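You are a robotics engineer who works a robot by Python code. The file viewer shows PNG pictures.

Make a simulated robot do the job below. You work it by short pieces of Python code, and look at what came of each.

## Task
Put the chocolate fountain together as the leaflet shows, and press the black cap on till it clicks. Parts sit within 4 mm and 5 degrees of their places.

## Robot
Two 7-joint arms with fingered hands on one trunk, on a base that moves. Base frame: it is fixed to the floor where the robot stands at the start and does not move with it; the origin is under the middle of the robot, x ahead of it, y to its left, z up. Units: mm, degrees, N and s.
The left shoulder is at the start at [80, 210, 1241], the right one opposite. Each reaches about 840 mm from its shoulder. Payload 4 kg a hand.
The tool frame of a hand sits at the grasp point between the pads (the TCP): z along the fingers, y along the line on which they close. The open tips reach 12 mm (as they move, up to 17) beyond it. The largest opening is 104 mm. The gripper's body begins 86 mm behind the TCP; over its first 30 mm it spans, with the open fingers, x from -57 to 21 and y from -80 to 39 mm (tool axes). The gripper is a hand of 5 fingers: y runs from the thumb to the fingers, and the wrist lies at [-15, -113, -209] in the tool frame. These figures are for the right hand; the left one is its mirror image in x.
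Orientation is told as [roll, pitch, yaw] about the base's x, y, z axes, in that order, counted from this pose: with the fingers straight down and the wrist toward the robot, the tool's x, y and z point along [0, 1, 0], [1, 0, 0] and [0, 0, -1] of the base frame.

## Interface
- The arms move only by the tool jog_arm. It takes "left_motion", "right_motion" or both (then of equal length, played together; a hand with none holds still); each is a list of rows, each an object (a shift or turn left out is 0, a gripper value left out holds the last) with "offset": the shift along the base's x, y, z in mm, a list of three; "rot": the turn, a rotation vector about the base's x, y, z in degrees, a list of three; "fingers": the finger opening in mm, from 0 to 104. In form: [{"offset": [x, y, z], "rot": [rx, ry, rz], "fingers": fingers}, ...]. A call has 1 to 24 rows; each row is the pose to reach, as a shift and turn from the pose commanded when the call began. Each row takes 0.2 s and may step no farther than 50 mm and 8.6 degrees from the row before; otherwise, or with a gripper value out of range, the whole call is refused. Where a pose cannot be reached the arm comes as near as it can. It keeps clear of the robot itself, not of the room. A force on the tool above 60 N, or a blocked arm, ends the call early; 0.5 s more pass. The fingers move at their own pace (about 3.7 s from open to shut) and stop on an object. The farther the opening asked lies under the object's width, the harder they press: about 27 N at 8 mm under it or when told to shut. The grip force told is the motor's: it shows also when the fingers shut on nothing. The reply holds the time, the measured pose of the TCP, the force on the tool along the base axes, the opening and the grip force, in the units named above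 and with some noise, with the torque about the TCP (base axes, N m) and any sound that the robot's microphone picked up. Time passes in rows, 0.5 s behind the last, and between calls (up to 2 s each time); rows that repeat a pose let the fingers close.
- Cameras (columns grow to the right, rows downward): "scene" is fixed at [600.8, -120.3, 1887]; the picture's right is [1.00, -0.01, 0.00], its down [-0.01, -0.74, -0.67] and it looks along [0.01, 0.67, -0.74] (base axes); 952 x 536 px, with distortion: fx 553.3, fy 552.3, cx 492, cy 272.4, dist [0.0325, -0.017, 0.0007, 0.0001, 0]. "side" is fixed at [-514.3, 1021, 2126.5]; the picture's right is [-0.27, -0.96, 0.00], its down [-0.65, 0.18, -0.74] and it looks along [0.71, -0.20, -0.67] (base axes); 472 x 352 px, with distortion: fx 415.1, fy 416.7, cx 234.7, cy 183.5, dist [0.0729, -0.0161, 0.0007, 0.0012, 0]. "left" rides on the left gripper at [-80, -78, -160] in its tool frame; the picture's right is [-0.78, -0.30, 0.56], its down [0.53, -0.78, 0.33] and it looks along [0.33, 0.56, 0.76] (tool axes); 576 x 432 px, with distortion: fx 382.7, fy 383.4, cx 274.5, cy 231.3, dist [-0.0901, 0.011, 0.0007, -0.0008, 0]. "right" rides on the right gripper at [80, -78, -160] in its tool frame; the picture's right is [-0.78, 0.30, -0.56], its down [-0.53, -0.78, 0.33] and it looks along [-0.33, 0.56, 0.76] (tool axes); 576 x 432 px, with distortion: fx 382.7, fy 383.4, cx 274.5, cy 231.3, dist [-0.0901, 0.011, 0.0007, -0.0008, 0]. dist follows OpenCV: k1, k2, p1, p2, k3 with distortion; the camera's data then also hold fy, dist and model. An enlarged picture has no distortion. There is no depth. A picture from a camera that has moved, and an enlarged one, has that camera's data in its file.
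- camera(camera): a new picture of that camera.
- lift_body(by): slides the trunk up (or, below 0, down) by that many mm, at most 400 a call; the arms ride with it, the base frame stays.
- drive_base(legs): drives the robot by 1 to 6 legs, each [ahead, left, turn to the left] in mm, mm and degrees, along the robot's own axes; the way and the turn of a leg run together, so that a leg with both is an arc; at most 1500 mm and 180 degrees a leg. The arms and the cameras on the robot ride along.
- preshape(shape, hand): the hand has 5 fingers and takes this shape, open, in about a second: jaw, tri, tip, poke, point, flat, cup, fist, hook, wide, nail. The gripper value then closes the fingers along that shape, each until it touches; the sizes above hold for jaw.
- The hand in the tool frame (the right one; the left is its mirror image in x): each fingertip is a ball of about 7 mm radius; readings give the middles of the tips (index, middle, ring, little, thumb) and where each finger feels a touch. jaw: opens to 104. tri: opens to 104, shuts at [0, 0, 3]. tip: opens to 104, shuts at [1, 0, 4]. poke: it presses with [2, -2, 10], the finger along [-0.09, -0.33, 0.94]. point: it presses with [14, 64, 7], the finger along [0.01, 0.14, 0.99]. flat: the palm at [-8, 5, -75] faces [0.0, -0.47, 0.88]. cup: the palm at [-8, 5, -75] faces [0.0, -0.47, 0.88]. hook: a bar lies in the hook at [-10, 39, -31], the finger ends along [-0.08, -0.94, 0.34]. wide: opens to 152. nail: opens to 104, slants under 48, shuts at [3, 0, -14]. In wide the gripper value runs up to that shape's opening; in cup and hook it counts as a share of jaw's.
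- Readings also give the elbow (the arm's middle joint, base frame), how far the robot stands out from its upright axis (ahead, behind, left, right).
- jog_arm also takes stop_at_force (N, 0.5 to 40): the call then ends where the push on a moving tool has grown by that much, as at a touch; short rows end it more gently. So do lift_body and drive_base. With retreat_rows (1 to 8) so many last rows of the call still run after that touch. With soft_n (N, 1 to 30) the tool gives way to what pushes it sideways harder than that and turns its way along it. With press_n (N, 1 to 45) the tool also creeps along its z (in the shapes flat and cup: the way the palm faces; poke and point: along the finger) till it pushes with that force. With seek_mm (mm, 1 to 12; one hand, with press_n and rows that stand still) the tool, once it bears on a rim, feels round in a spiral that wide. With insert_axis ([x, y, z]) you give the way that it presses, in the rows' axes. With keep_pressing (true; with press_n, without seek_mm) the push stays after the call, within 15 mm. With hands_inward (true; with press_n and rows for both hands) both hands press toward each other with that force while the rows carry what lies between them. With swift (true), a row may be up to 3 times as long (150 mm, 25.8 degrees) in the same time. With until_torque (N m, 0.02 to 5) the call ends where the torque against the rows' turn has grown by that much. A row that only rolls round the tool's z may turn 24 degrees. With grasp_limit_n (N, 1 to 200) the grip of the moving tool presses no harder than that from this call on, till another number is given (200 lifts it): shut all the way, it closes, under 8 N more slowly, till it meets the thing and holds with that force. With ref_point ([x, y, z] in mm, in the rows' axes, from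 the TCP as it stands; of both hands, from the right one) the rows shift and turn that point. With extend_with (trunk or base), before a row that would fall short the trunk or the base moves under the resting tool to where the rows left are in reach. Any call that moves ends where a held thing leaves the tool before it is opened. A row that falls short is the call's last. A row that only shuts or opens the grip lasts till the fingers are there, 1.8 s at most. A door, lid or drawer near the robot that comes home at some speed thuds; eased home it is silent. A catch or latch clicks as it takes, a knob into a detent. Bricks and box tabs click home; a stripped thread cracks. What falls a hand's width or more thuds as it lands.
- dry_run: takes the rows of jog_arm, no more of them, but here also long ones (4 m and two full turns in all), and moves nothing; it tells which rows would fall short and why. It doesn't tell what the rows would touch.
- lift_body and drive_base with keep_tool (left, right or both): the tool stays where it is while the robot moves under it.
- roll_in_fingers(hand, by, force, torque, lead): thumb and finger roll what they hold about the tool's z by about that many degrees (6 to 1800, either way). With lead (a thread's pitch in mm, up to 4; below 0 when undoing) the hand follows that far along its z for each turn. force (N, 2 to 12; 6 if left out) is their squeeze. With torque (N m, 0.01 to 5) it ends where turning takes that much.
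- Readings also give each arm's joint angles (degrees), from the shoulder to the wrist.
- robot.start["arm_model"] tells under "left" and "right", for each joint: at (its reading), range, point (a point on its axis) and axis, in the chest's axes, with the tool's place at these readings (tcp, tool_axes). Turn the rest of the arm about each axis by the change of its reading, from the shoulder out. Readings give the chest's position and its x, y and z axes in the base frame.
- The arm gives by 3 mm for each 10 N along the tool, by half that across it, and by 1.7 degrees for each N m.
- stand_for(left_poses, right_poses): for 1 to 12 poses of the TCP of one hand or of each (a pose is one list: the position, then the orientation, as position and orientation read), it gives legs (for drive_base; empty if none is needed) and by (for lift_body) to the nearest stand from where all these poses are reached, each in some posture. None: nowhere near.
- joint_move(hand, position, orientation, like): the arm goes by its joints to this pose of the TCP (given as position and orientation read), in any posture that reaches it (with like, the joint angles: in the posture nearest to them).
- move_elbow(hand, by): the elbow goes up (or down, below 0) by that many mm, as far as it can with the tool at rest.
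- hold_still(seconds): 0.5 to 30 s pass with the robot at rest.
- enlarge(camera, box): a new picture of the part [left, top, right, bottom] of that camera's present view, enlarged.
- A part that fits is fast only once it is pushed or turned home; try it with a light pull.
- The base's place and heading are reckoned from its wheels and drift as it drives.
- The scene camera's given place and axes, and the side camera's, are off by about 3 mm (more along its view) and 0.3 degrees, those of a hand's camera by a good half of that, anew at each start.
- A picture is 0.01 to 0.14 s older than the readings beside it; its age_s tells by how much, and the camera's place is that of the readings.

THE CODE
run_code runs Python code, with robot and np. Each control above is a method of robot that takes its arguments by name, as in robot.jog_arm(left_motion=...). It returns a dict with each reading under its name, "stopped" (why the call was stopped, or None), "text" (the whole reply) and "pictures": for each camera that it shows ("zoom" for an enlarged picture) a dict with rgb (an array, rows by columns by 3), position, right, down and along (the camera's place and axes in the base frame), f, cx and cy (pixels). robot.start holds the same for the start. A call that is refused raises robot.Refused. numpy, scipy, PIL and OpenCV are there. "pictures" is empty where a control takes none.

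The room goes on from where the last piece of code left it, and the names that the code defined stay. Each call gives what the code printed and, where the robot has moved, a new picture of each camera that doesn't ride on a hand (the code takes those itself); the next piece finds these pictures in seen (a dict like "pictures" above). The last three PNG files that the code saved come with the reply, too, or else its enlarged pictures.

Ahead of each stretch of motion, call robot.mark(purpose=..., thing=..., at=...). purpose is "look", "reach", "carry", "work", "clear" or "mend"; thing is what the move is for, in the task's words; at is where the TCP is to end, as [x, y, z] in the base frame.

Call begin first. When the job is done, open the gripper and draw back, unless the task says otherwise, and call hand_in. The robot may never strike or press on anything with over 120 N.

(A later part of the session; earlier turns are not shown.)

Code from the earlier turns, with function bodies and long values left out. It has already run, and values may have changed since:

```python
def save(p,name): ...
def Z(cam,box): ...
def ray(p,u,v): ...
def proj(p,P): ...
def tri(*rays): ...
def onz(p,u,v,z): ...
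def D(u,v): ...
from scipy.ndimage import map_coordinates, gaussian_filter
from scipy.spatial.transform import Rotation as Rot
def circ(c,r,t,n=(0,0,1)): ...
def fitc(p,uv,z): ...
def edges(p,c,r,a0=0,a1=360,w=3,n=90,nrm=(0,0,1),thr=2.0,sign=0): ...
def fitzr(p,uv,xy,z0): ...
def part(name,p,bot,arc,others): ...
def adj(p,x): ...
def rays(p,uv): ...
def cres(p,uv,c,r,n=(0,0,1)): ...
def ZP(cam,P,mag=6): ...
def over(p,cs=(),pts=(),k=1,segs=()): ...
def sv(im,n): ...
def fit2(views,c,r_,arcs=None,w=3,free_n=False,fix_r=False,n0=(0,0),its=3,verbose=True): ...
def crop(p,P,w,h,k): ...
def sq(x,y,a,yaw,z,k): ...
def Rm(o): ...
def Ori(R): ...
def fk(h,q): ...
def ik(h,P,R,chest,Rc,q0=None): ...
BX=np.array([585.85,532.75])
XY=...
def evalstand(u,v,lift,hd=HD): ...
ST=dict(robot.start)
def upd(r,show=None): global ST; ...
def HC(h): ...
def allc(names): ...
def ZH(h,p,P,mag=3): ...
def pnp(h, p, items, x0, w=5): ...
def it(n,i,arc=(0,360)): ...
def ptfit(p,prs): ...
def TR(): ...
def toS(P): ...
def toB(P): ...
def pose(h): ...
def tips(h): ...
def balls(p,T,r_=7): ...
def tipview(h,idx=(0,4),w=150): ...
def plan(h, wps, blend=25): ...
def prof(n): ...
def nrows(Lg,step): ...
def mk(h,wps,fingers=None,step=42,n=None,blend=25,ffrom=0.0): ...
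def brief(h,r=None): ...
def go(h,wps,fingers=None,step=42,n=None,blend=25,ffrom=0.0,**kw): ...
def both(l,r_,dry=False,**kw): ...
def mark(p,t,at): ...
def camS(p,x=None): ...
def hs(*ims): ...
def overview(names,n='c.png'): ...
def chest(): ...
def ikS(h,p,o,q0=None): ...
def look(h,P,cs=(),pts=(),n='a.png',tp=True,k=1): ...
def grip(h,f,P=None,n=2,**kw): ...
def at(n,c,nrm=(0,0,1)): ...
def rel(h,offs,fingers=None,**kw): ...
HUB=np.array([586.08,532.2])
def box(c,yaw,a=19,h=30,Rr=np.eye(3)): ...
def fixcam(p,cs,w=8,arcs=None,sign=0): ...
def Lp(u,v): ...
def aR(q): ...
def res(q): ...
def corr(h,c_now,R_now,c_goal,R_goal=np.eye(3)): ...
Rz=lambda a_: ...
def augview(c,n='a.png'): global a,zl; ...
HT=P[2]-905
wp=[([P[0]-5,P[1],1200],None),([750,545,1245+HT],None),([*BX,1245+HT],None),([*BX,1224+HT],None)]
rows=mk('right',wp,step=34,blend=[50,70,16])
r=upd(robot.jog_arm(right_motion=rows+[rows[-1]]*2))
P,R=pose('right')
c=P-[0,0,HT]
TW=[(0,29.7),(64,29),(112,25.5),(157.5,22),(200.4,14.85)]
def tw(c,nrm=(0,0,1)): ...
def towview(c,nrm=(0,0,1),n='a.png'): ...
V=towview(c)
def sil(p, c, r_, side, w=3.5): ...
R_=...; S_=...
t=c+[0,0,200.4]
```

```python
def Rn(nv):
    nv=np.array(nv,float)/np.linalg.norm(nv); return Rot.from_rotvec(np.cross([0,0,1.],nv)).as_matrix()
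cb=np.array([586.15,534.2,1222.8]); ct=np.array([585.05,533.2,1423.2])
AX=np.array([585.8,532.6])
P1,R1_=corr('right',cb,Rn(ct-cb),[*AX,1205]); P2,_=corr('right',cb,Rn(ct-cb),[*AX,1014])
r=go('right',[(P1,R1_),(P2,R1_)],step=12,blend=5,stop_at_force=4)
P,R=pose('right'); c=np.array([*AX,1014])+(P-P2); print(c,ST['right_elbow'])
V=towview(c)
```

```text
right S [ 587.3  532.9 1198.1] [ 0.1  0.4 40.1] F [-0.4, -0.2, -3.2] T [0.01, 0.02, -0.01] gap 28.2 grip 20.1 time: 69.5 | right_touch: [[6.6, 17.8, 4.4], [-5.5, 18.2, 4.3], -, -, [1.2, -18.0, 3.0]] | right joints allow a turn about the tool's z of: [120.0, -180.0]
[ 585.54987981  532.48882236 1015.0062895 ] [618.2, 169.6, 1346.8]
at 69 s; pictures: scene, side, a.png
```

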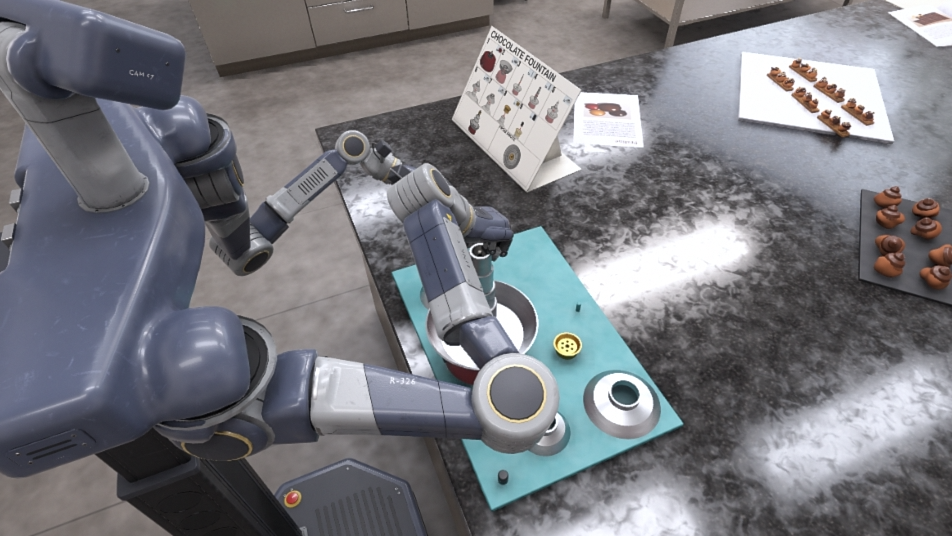

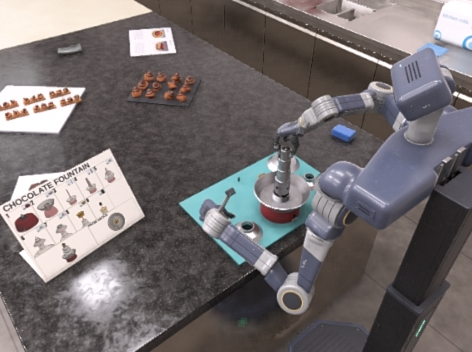

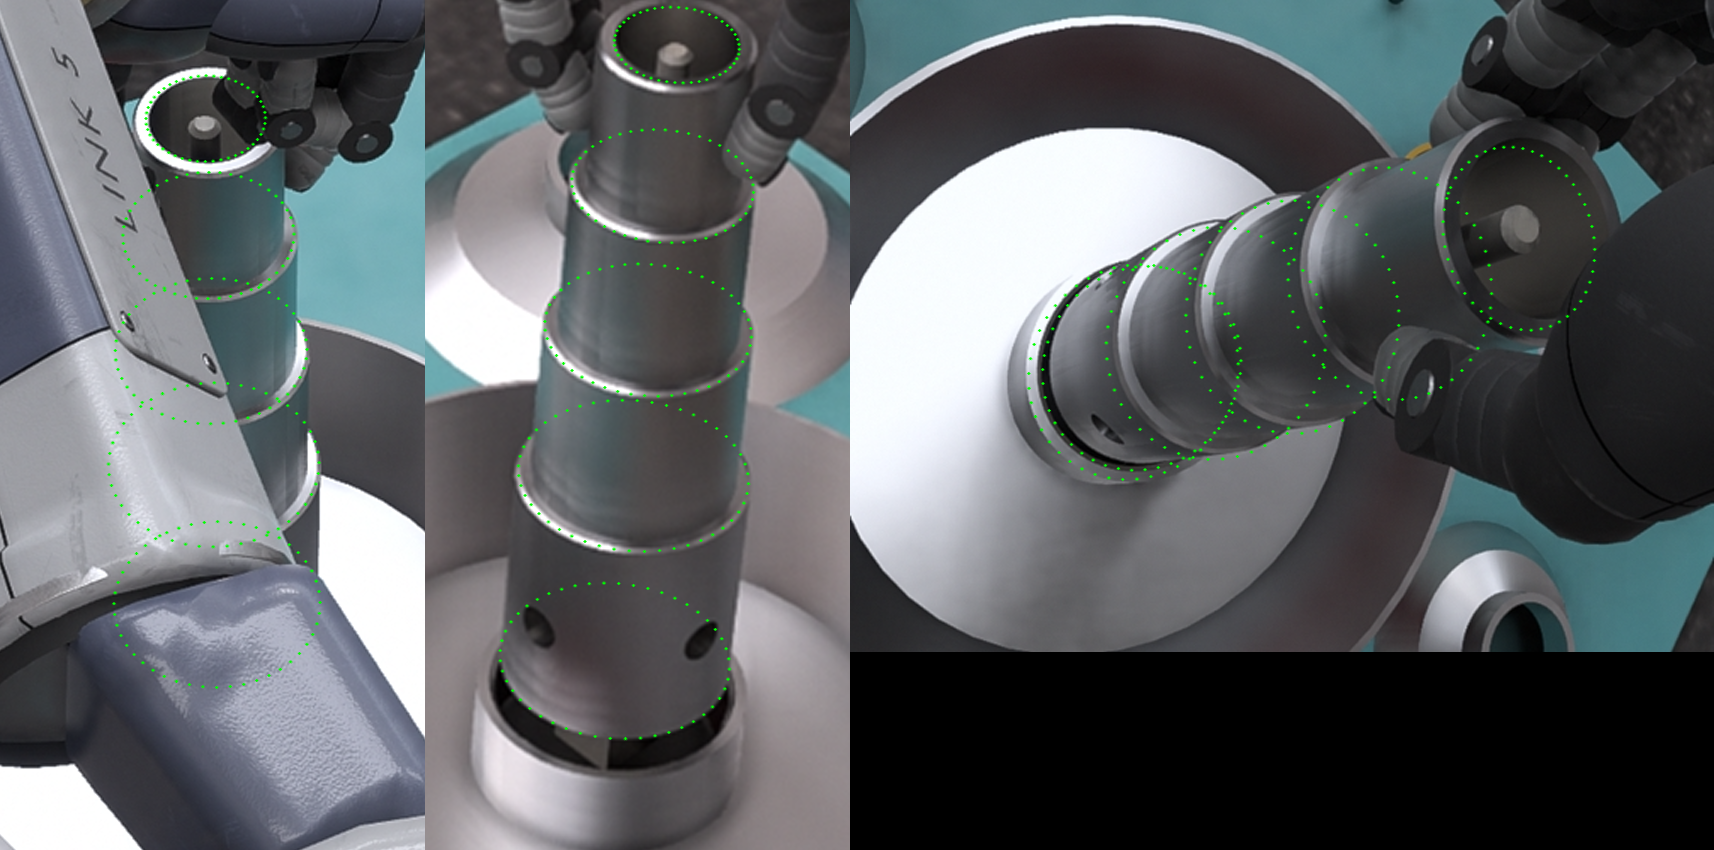

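```python
r=rel('right',[[.2,0,-5],[.3,0,-10],[.3,0,-15],[.3,0,-20],[.3,0,-24],[.3,0,-26.5],[.3,0,-28],[.3,0,-29.5],[.3,0,-31]],stop_at_force=4)
P,R=pose('right'); c=np.array([*AX,1014])+(P-P2); print(c)
V=towview(np.array([*AX,987.2]))
```

```text
right S [ 586.3  533.2 1171.7] [ 0.2  0.4 40.1] F [0.4, 0.5, -1.1] T [0.03, -0.01, -0.02] gap 28.2 grip 19.4 time: 72.0 | right_touch: [[6.9, 18.2, 3.8], [-5.6, 18.0, 2.9], -, -, [1.3, -18.6, 2.7]] | right joints allow a turn about the tool's z of: [130.0, -200.0] | stopped in row 9 (right hand): the force on the tool changed by as much as was asked; the commanded pose now lies on the row's line, as far along as the tool got
[584.54806589 532.78270815 988.6062895 ]
at 72 s; pictures: scene, side, a.png
```

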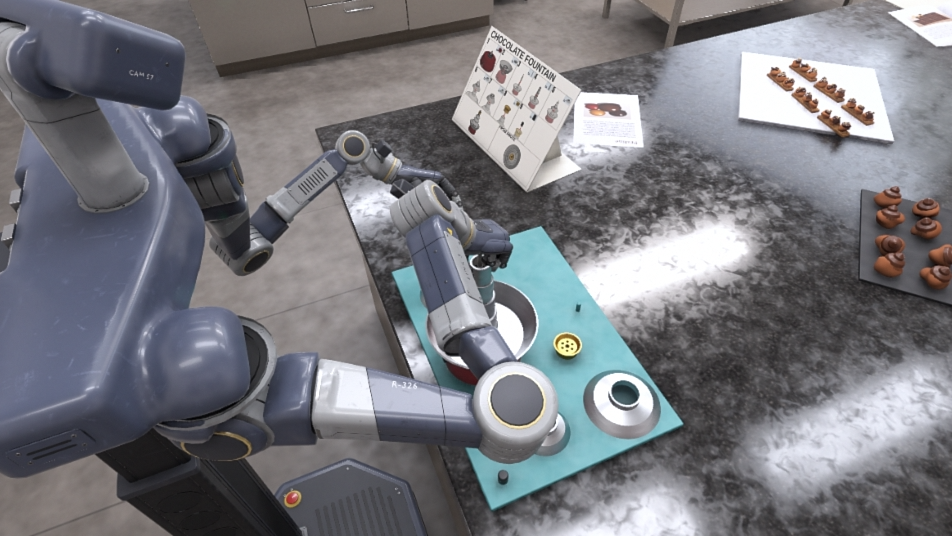

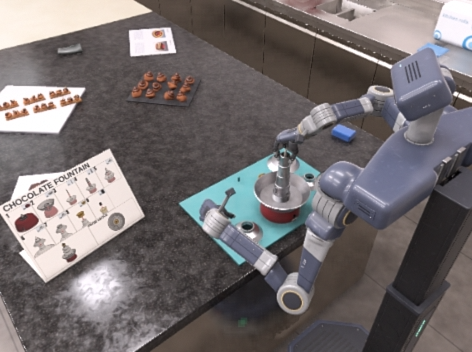

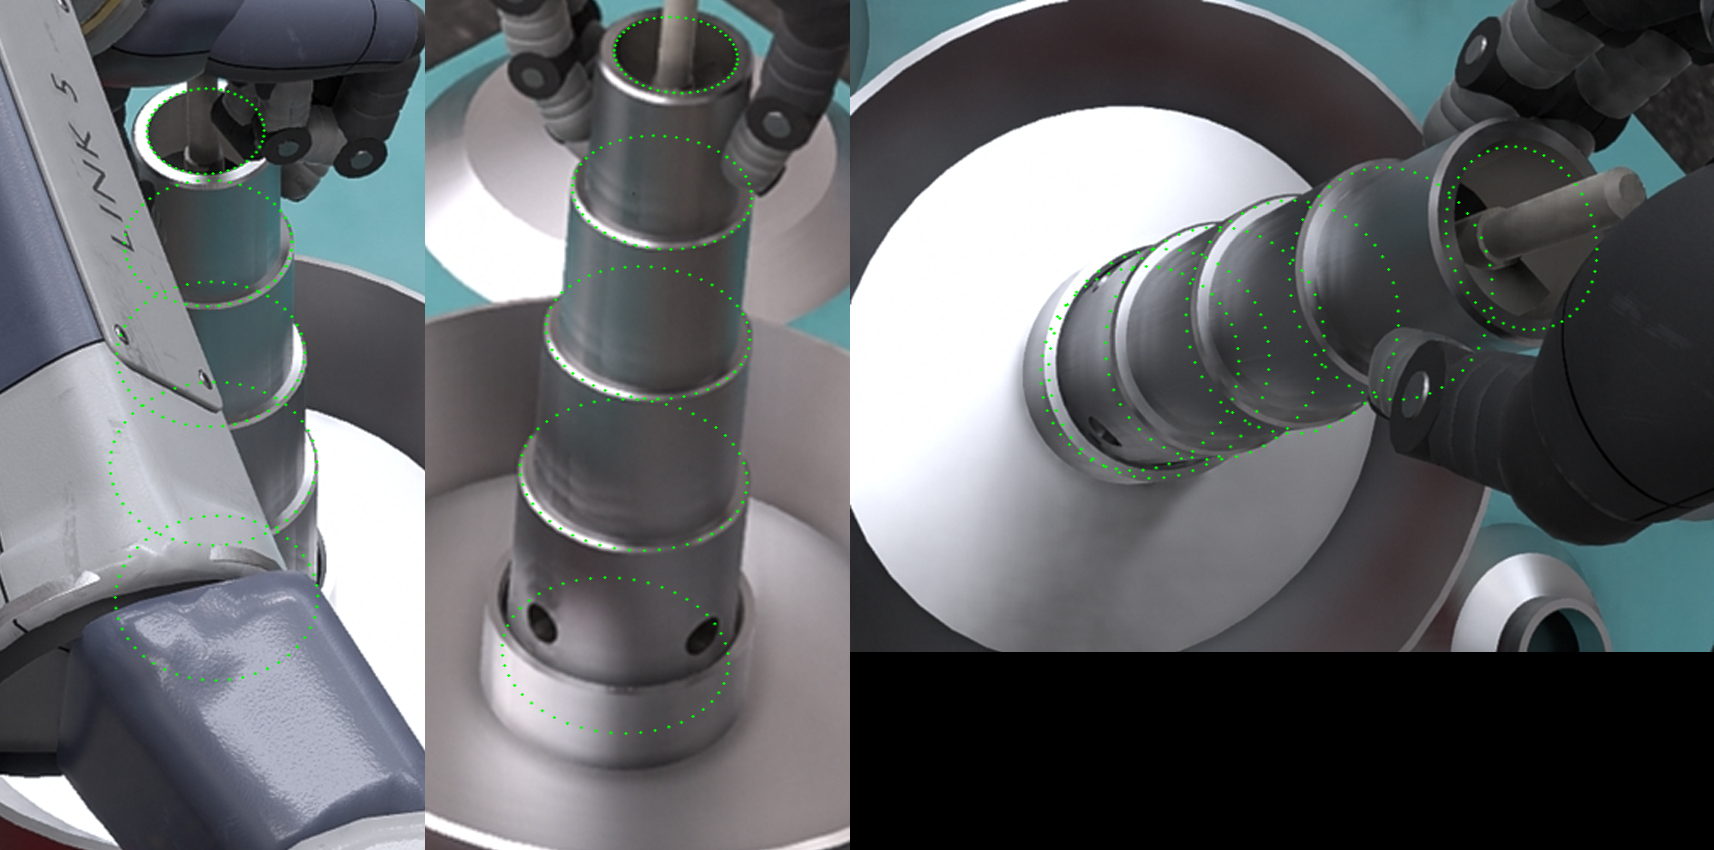

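```python
Pl,Rl=pose('left'); m=Pl+Rl@[10,5,-40]
hs_=crop(ZP('scene',m),m,450,450,2); hd_=crop(ZP('side',m),m,300,300,3)
def gam(p,g=.7): q=dict(p); q['rgb']=(255*(p['rgb']/255.)**g).astype(np.uint8); return q
sv(hs(over(gam(hs_),[],tips('left')),over(gam(hd_),[],tips('left'))),'a.png')
hl=camS(Z('left',[100,150,380,432])); sv(over(gam(hl),[],tips('left'),k=2),'b.png'); print(ST['left_fingertips'])
```

```text
[[0.4, 42.7, 3.9], [7.8, -4.1, -48.4], [25.2, -7.4, -55.6], [35.5, -8.7, -62.6], [-0.3, -43.4, 3.6]]
at 72 s; pictures: a.png, b.png
```

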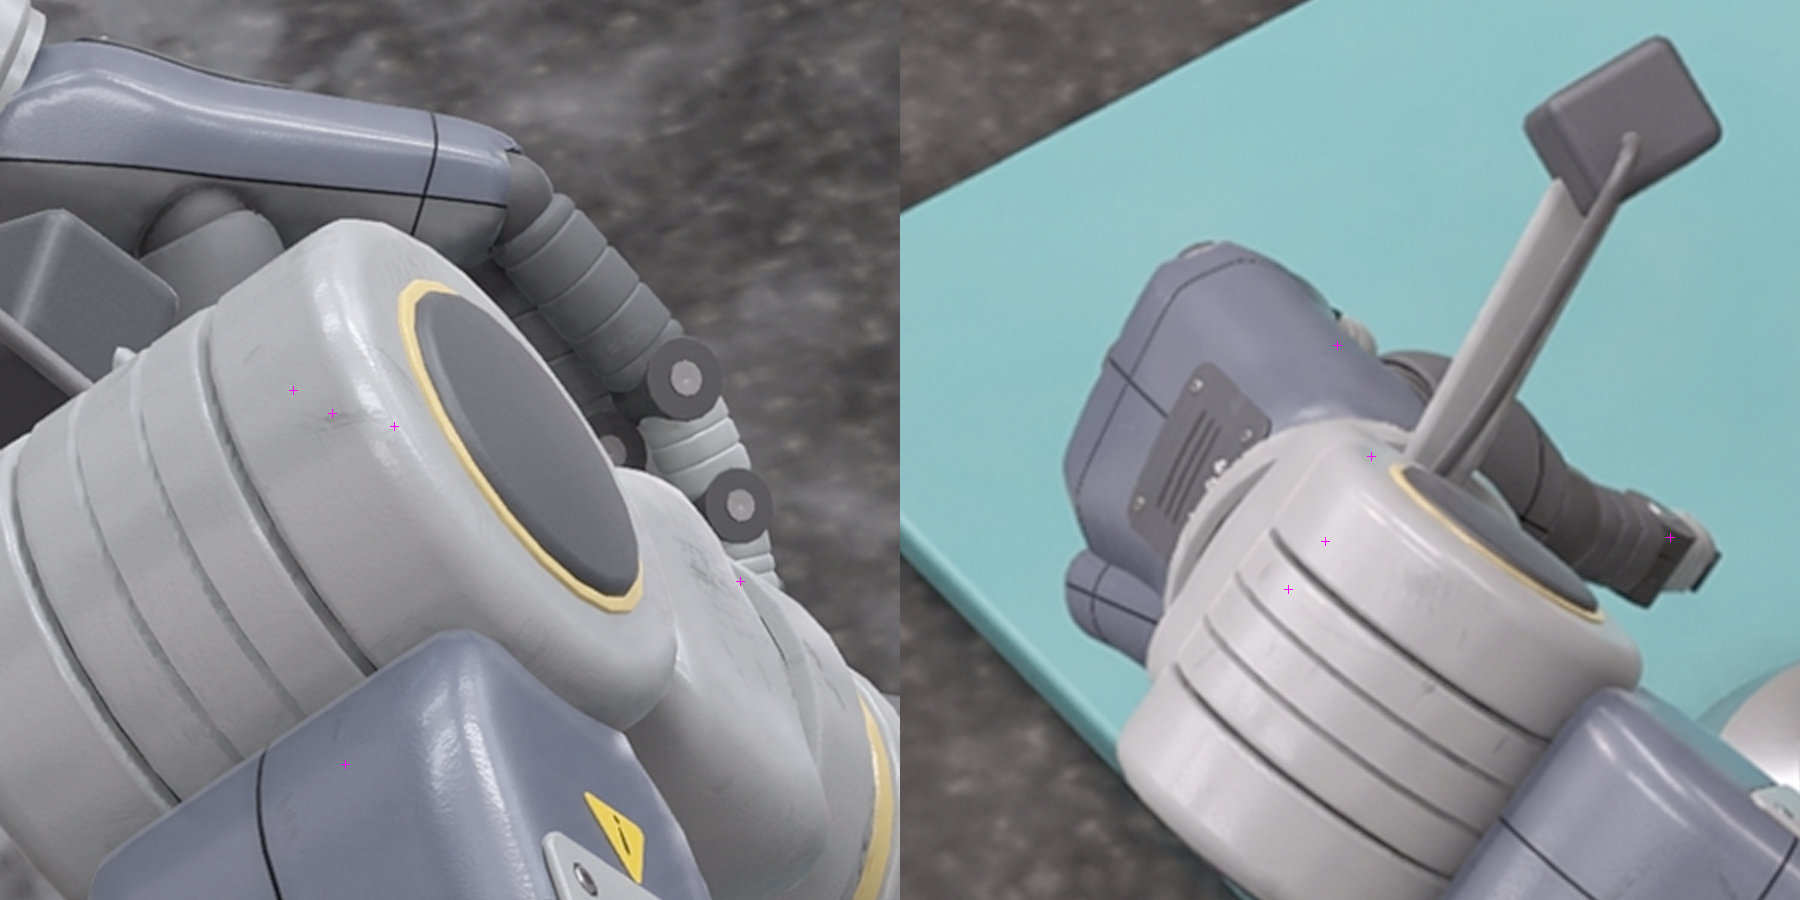

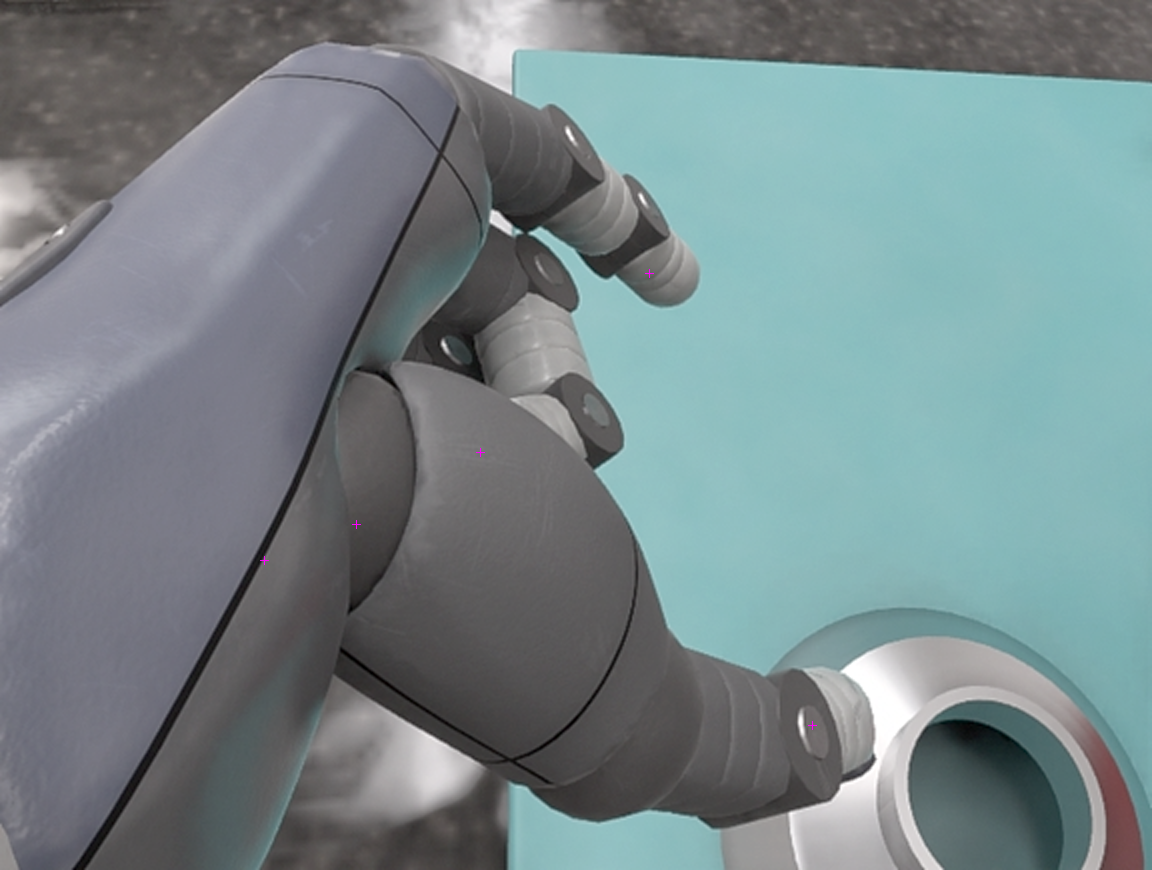

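```python
mark('clear','tower',[*BX,1250])
r=rel('right',[[0,0,-.5]],fingers=54,grasp_limit_n=200)
P,_=pose('right')
mark('reach','large tier',[*XY['L'],942])
go('right',[([P[0],P[1],1262],None),([740,470,1240],[15,0,28]),([*XY['L'],1050],[45,0,5])],fingers=80,step=38,blend=[22,70])
upd(robot.preshape(shape='tip',hand='right')); print(ST['right_fingertips'],ST['right_elbow'],ST['right_joint angles'])
t=np.array([*AX,1187.6]); fit2([ZP('scene',t),ZP('side',t)],t,14.85,w=6,fix_r=True)
Pl,Rl=pose('left'); m=Pl+Rl@[10,5,-40]
hs_=crop(ZP('scene',m),m,450,450,2)
Pr,Rr=pose('right'); m=Pr+Rr@[-10,5,-40]
rs_=crop(ZP('scene',m),m,530,530,1.7); rd_=crop(ZP('side',m),m,225,225,4)
sv(over(gam(hs_),[],tips('left')),'a.png'); sv(hs(over(gam(rs_),[],tips('right')),over(gam(rd_),[],tips('right'))),'b.png')
```

```text
right S [ 587.8  534.  1169.8] [ 0.2  0.4 40.1] F [0.3, 0.3, -1.2] T [-0.02, -0.01, 0.02] gap 53.9 grip 0.1 time: 73.5 | right joints allow a turn about the tool's z of: [130.0, -200.0]
right S [ 860.7  413.2 1050.5] [45.   0.   4.9] F [-0.3, 0.9, -0.4] T [0.04, 0.0, 0.0] gap 82.0 grip 0.0 time: 77.8 | right joints allow a turn about the tool's z of: [110.0, -10.0]
[[0.1, 55.7, 3.1], [-8.7, -3.7, -46.5], [-25.2, -7.1, -55.7], [-35.2, -8.3, -62.1], [-0.1, -59.0, 2.1]] [512.6, 55.5, 1162.3] [48.2, 49.7, -66.7, 69.5, 62.2, -39.7, 37.3]
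[ 585.33  531.62 1187.57   14.85] tilt [-0. -0.] [55, 53] res 0.24
at 79 s; pictures: scene, side, a.png, b.png
```

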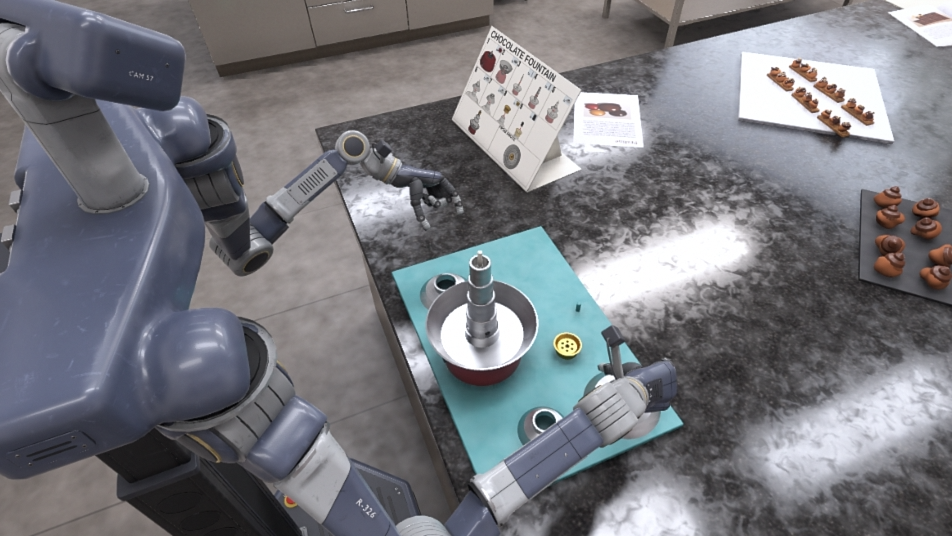

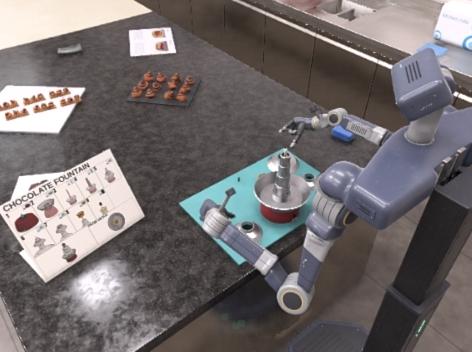

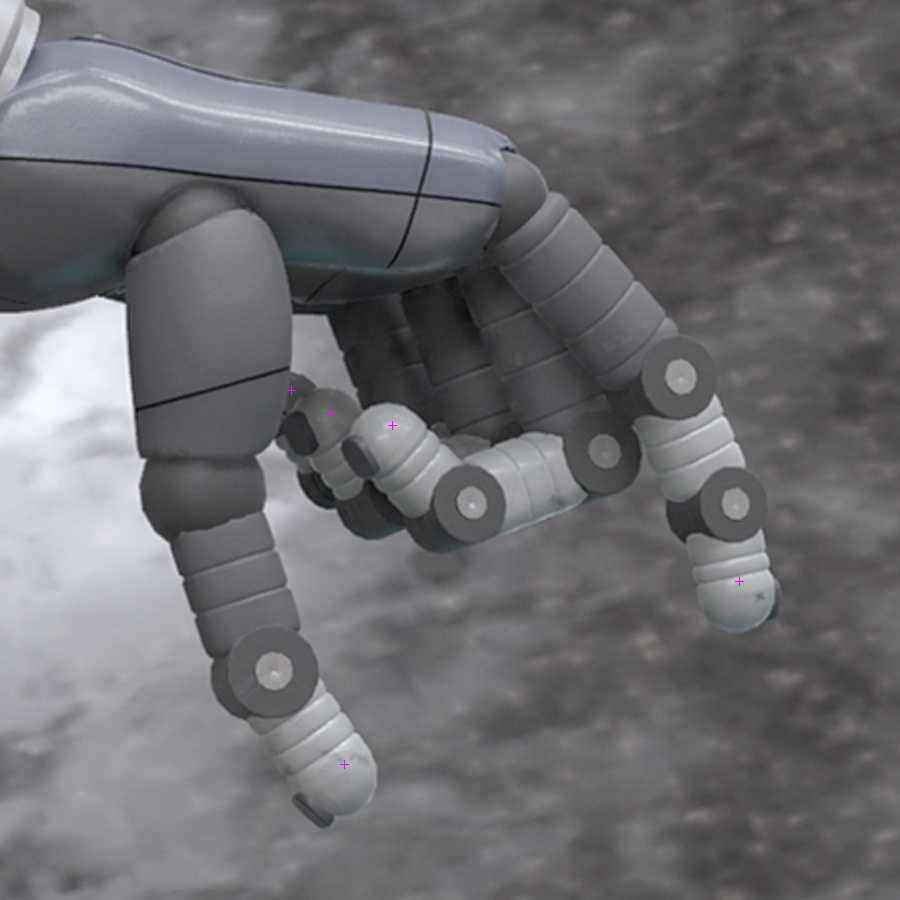

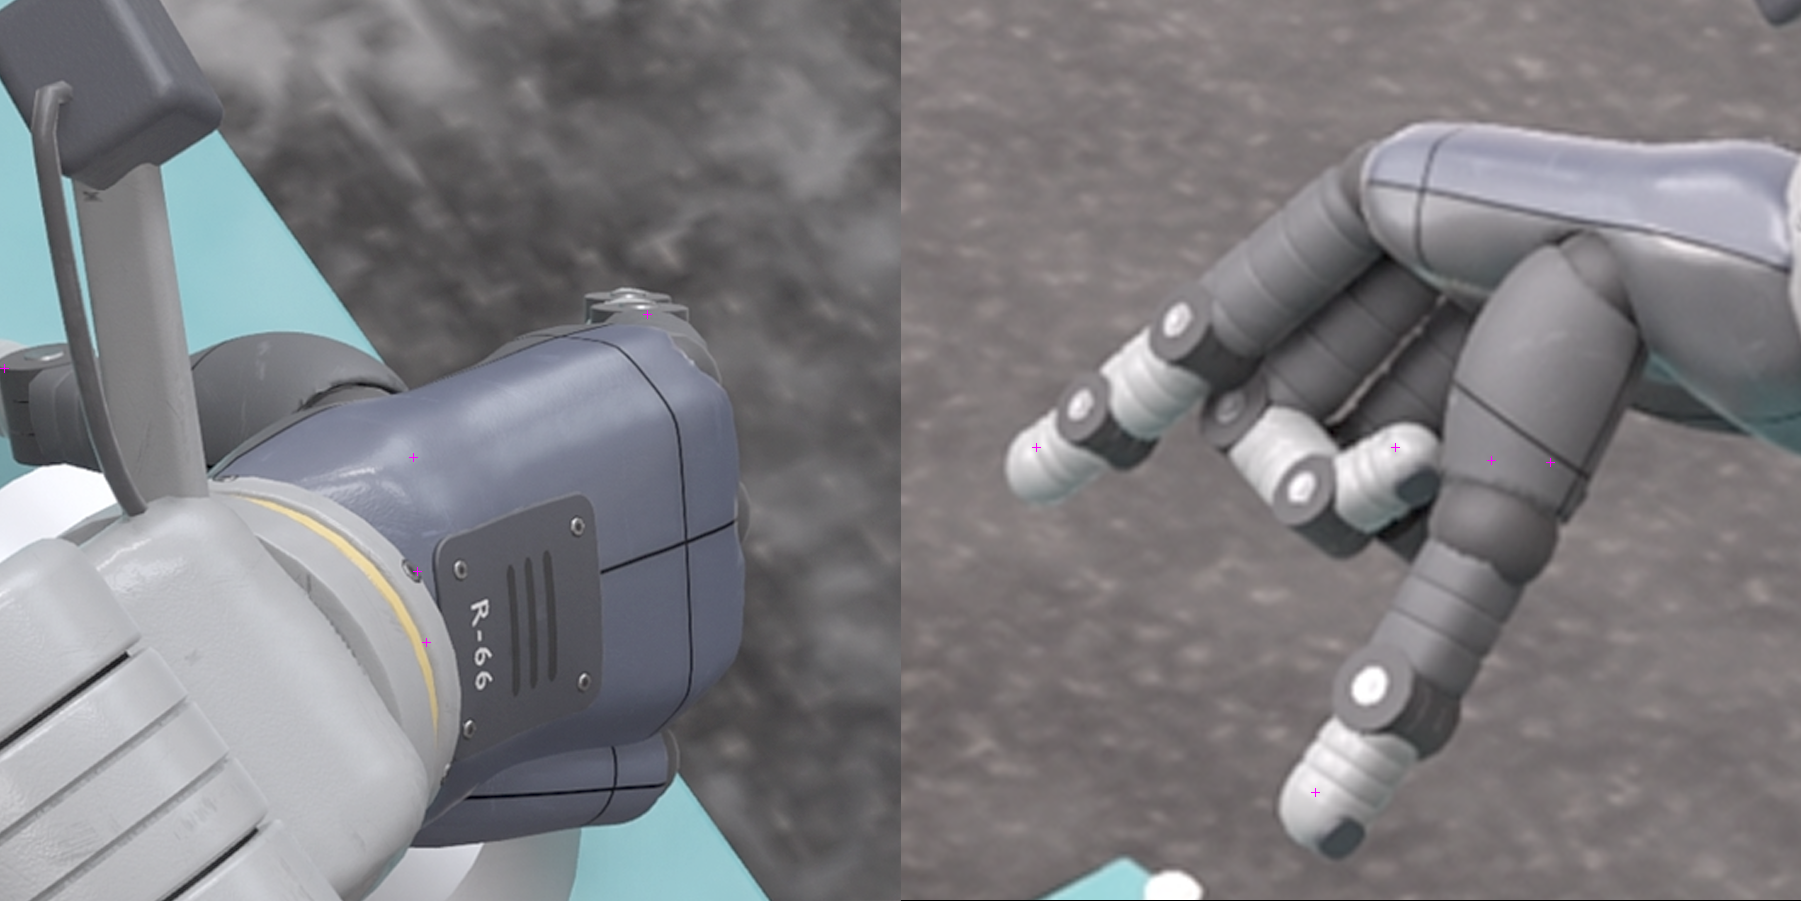

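```python
TWX=np.array([585.33,531.65])
for k,(s_,h_) in {'midDIP':((471,502),(596,410)),'midPIP':((603,451),(545,266)),'idxPIP':((680,376),(575,139)),'idxDIP':((734,503),(647,202)),'thIP':((273,671),(814,732)),'palmcorner':((424,194),(441,152))}.items():
    X,e=tri(ray(hs_,*s_),ray(hl,h_[0]/2-.25,h_[1]/2-.25)); print(k,(Rl.T@(X-Pl)).round(1),np.round(e,1))
# little finger from the earlier scene zoom of the right hand
t=np.array([586.857,533.673,1222.7+200.4]); zz=ZP('scene',t); Pp=np.array([586.9,533.7,1405.9]); Rp=Rm([-.1,.1,40.1])
for k,uv,xs in[('litDIP',(554,237),(-44,-48)),('litPIP',(636,260),(-46,-50,-54)),('ringPIP',(625,291),(-33,-36)),('ringDIP',(522,241),(-32,-35))]:
    o,d=ray(zz,*uv); o=Rp.T@(o-Pp); d=Rp.T@d
    print(k,[(o+d*(x_-o[0])/d[0]).round(1) for x_ in xs])
hr=camS(HC('right')); sv(over(hr,allc(['L']),k=2),'a.png')
V=[ZP('side',[*XY['L'],930])]; fit2([V[0],hr],[*XY['L'],945],26.55,fix_r=True);
```

```text
midDIP [  1.6   2.2 -30.1] [0.9 0.9]
midPIP [  3.9  31.3 -28.8] [1.2 1.2]
idxPIP [-12.4  44.4 -35.3] [0.8 0.8]
idxDIP [ -8.9  45.3 -10.1] [1. 1.]
thIP [ -8.1 -49.5 -16.9] [1.2 1.2]
palmcorner [-21.4   9.4 -83. ] [0.3 0.3]
litDIP [array([-44. , -13.5, -55. ]), array([-48. , -16.9, -58.6])]
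litPIP [array([-46. ,   9. , -39.8]), array([-50. ,   5.3, -43.6]), array([-54. ,   1.7, -47.4])]
ringPIP [array([-33. ,  17.5, -20.4]), array([-36. ,  14.8, -23.3])]
ringDIP [array([-32. , -12.6, -47.2]), array([-35. , -15.1, -49.9])]
[858.69 415.29 945.76  26.55] tilt [ 0. -0.] [35, 20] res 0.71
at 82 s; pictures: a.png
```

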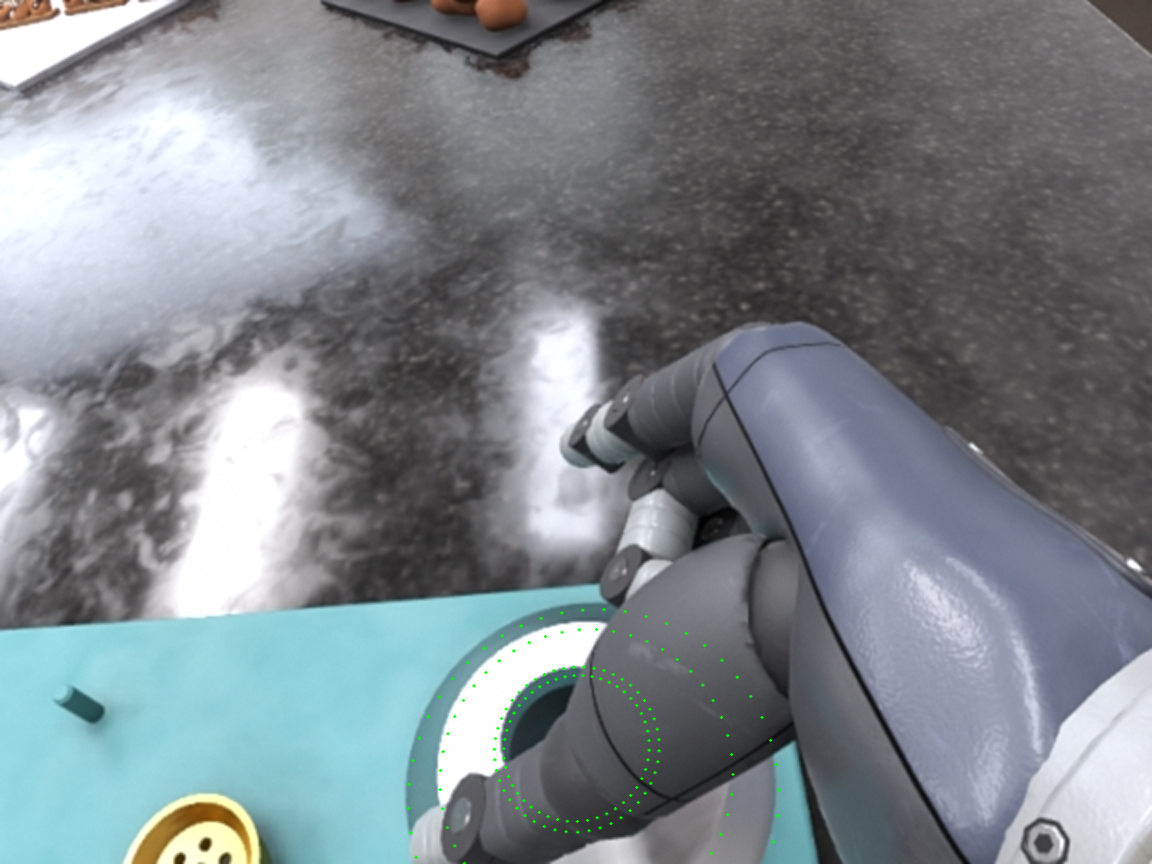

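```python
def tierpose(xy,zb,o,delta=4.,hp=34.):
    R=Rm(o); u=-R[:,2].copy(); u[2]=0; u/=np.linalg.norm(u)
    return np.array([*xy,zb+hp])+delta*u-R@[0,0,3.7]
OL=[50,0,5]
Pg=tierpose(XY['L'],905,OL)
go('right',[(Pg+[0,0,20],OL)],fingers=76,step=18)
V=look('right',[*XY['L'],945],allc(['L']),k=1.3); print(ST['right_fingertips'])
```

```text
right S [858.9 409.9 961.2] [49.6  0.   5. ] F [0.3, -0.8, 0.6] T [0.02, 0.0, -0.02] gap 76.8 grip 0.2 time: 85.7 | right joints allow a turn about the tool's z of: [0.0, 0.0]
[[0.3, 41.9, 5.8], [-7.9, -2.9, -47.5], [-25.2, -7.1, -55.7], [-35.2, -8.3, -62.1], [0.1, -40.3, 3.2]]
at 86 s; pictures: scene, side, a.png
```

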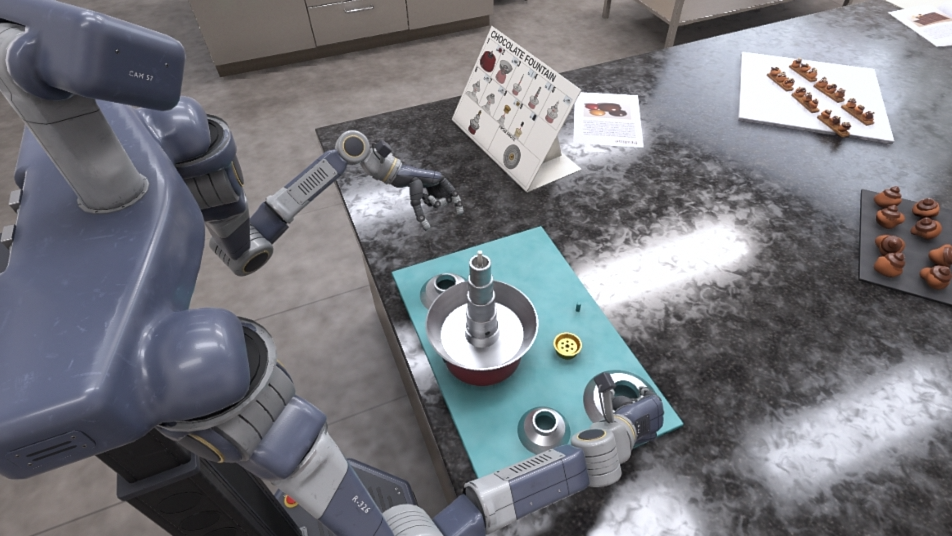

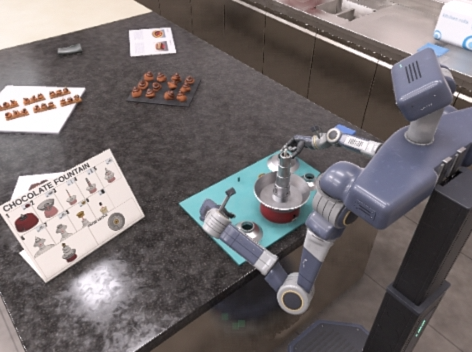

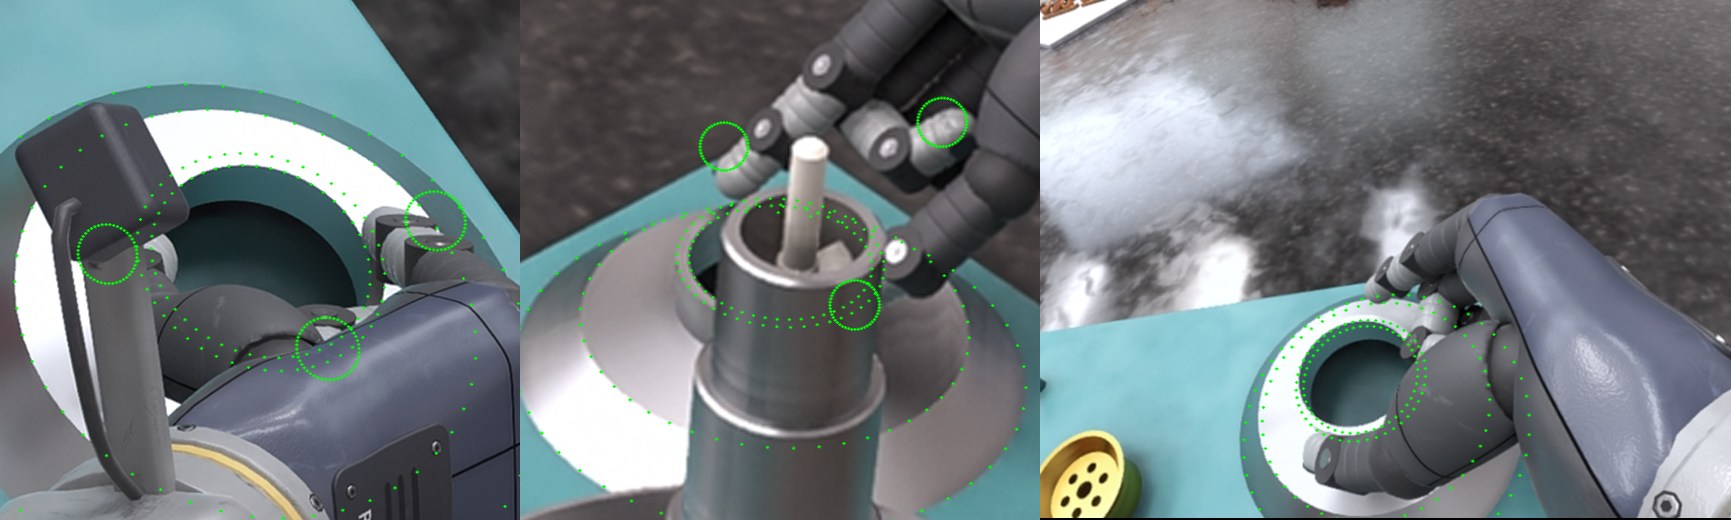

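```python
r=robot.camera(camera='right'); print({k:v for k,v in r.items() if k!='pictures'})
V=look('right',[*XY['L'],945],allc(['L']),k=1.3)
```

```text
{'stopped': None, 'text': 'taken', 'taken': ''}
at 86 s; pictures: a.png
```

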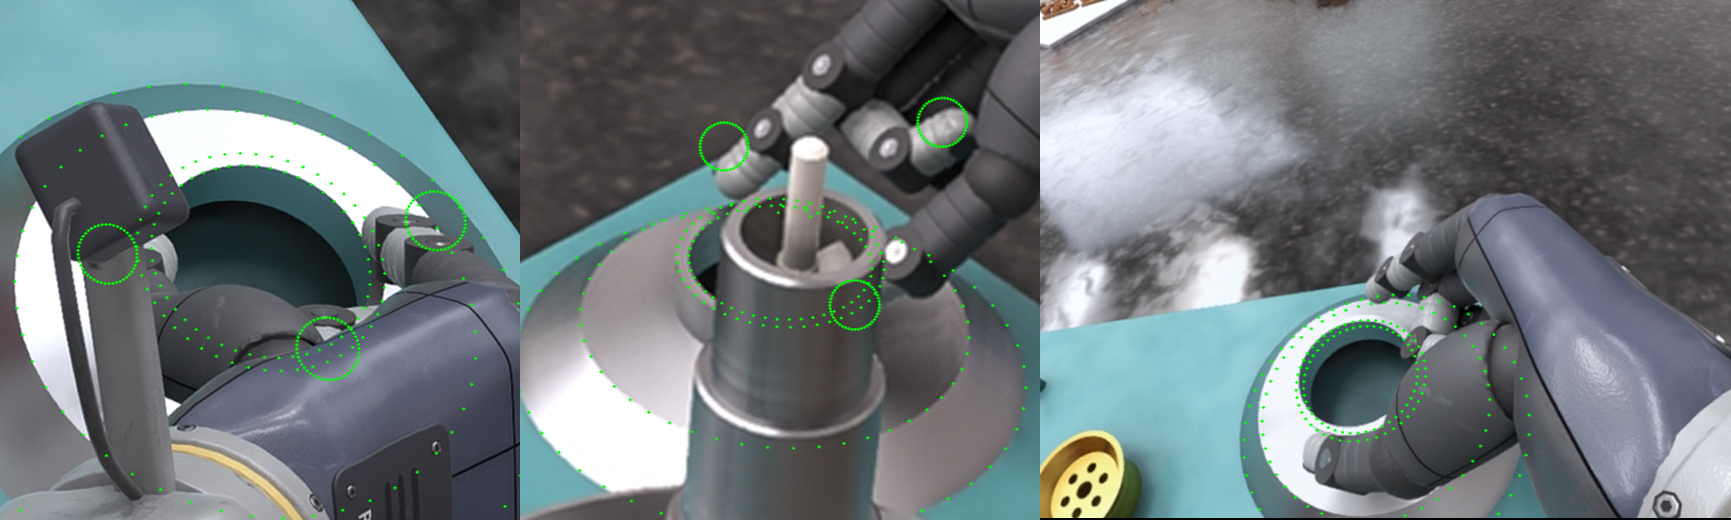

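```python
r=upd(robot.hold_still(seconds=0.5),'right')
V=look('right',[*XY['L'],945],allc(['L']),k=1.3)
```

```text
time: 86.2
right_position: [852.7, 398.4, 965.6]
right_orientation: [49.5, 0.0, 4.8]
right_wrist_force: [-0.8, 0.1, 0.1]
right_mean force: [-0.05, -0.08, -0.11]
right_torque: [-0.01, -0.01, -0.01]
right_finger_gap: 71.1
right_grip_force: 0.0
right_shape: tip
right_fingertips: [[0.6, 43.0, 3.6], [-7.9, -2.9, -47.5], [-25.2, -6.6, -55.2], [-35.2, -8.3, -62.1], [-0.3, -44.1, 2.9]]
right_joint angles: [45.1, 41.5, -63.6, 54.9, 81.4, -30.0, 9.7]
right_elbow: [489.4, 77.3, 1132.1]
at 86 s; pictures: scene, side, a.png
```

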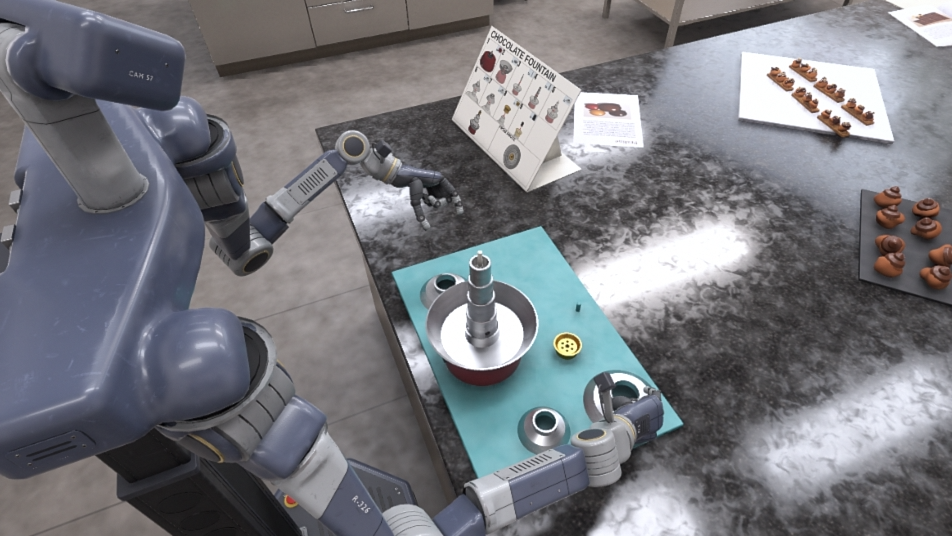

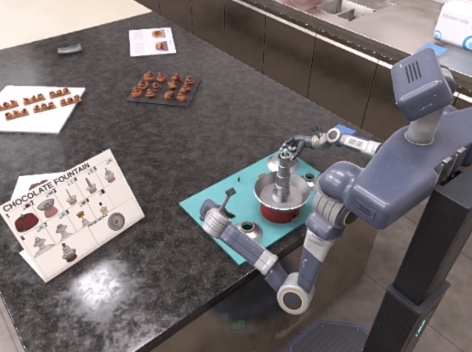

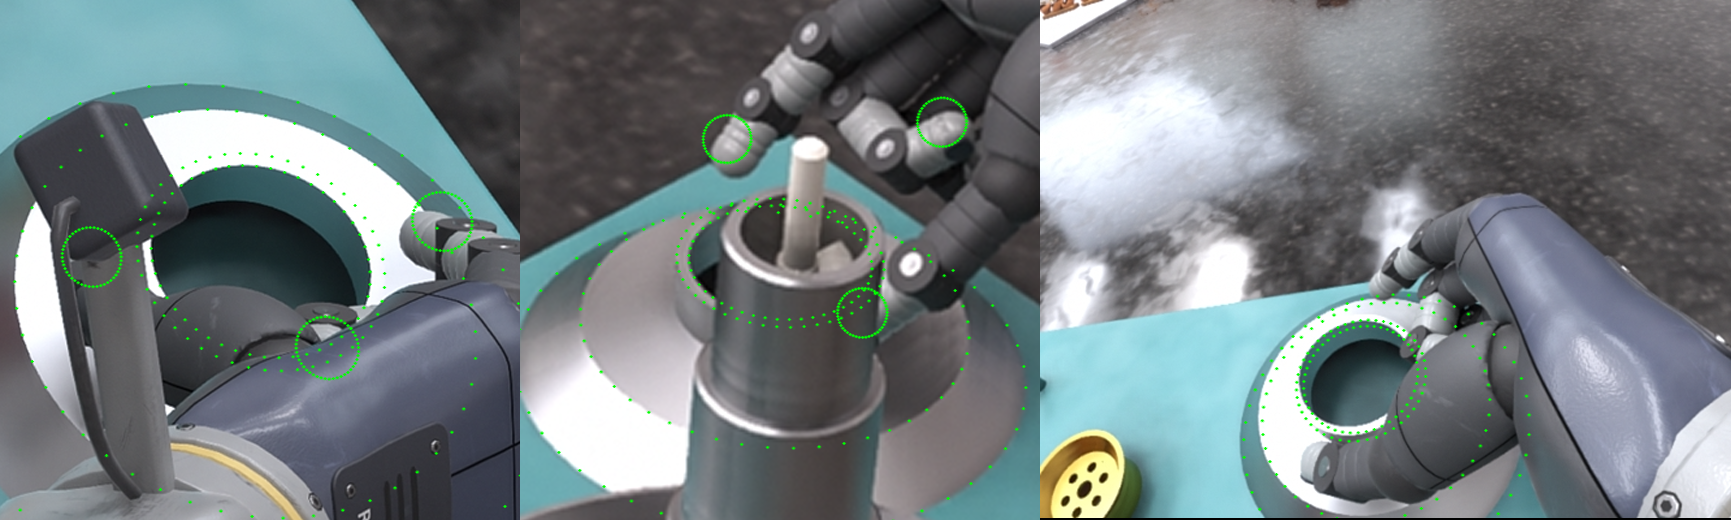

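```python
for s in (0.6,0.55):
    r=upd(robot.hold_still(seconds=s)); print(r['time'],r['right_finger_gap'],r['right_fingertips'][0],r['right_fingertips'][4],r['left_finger_gap'])
V=look('right',[*XY['L'],945],allc(['L']),k=1.3)
```

```text
86.8 74.6 [0.3, 45.4, 4.5] [0.0, -45.7, 3.0] 73.1
87.4 74.6 [0.3, 45.4, 4.5] [0.0, -45.7, 3.0] 73.1
at 87 s; pictures: scene, side, a.png
```

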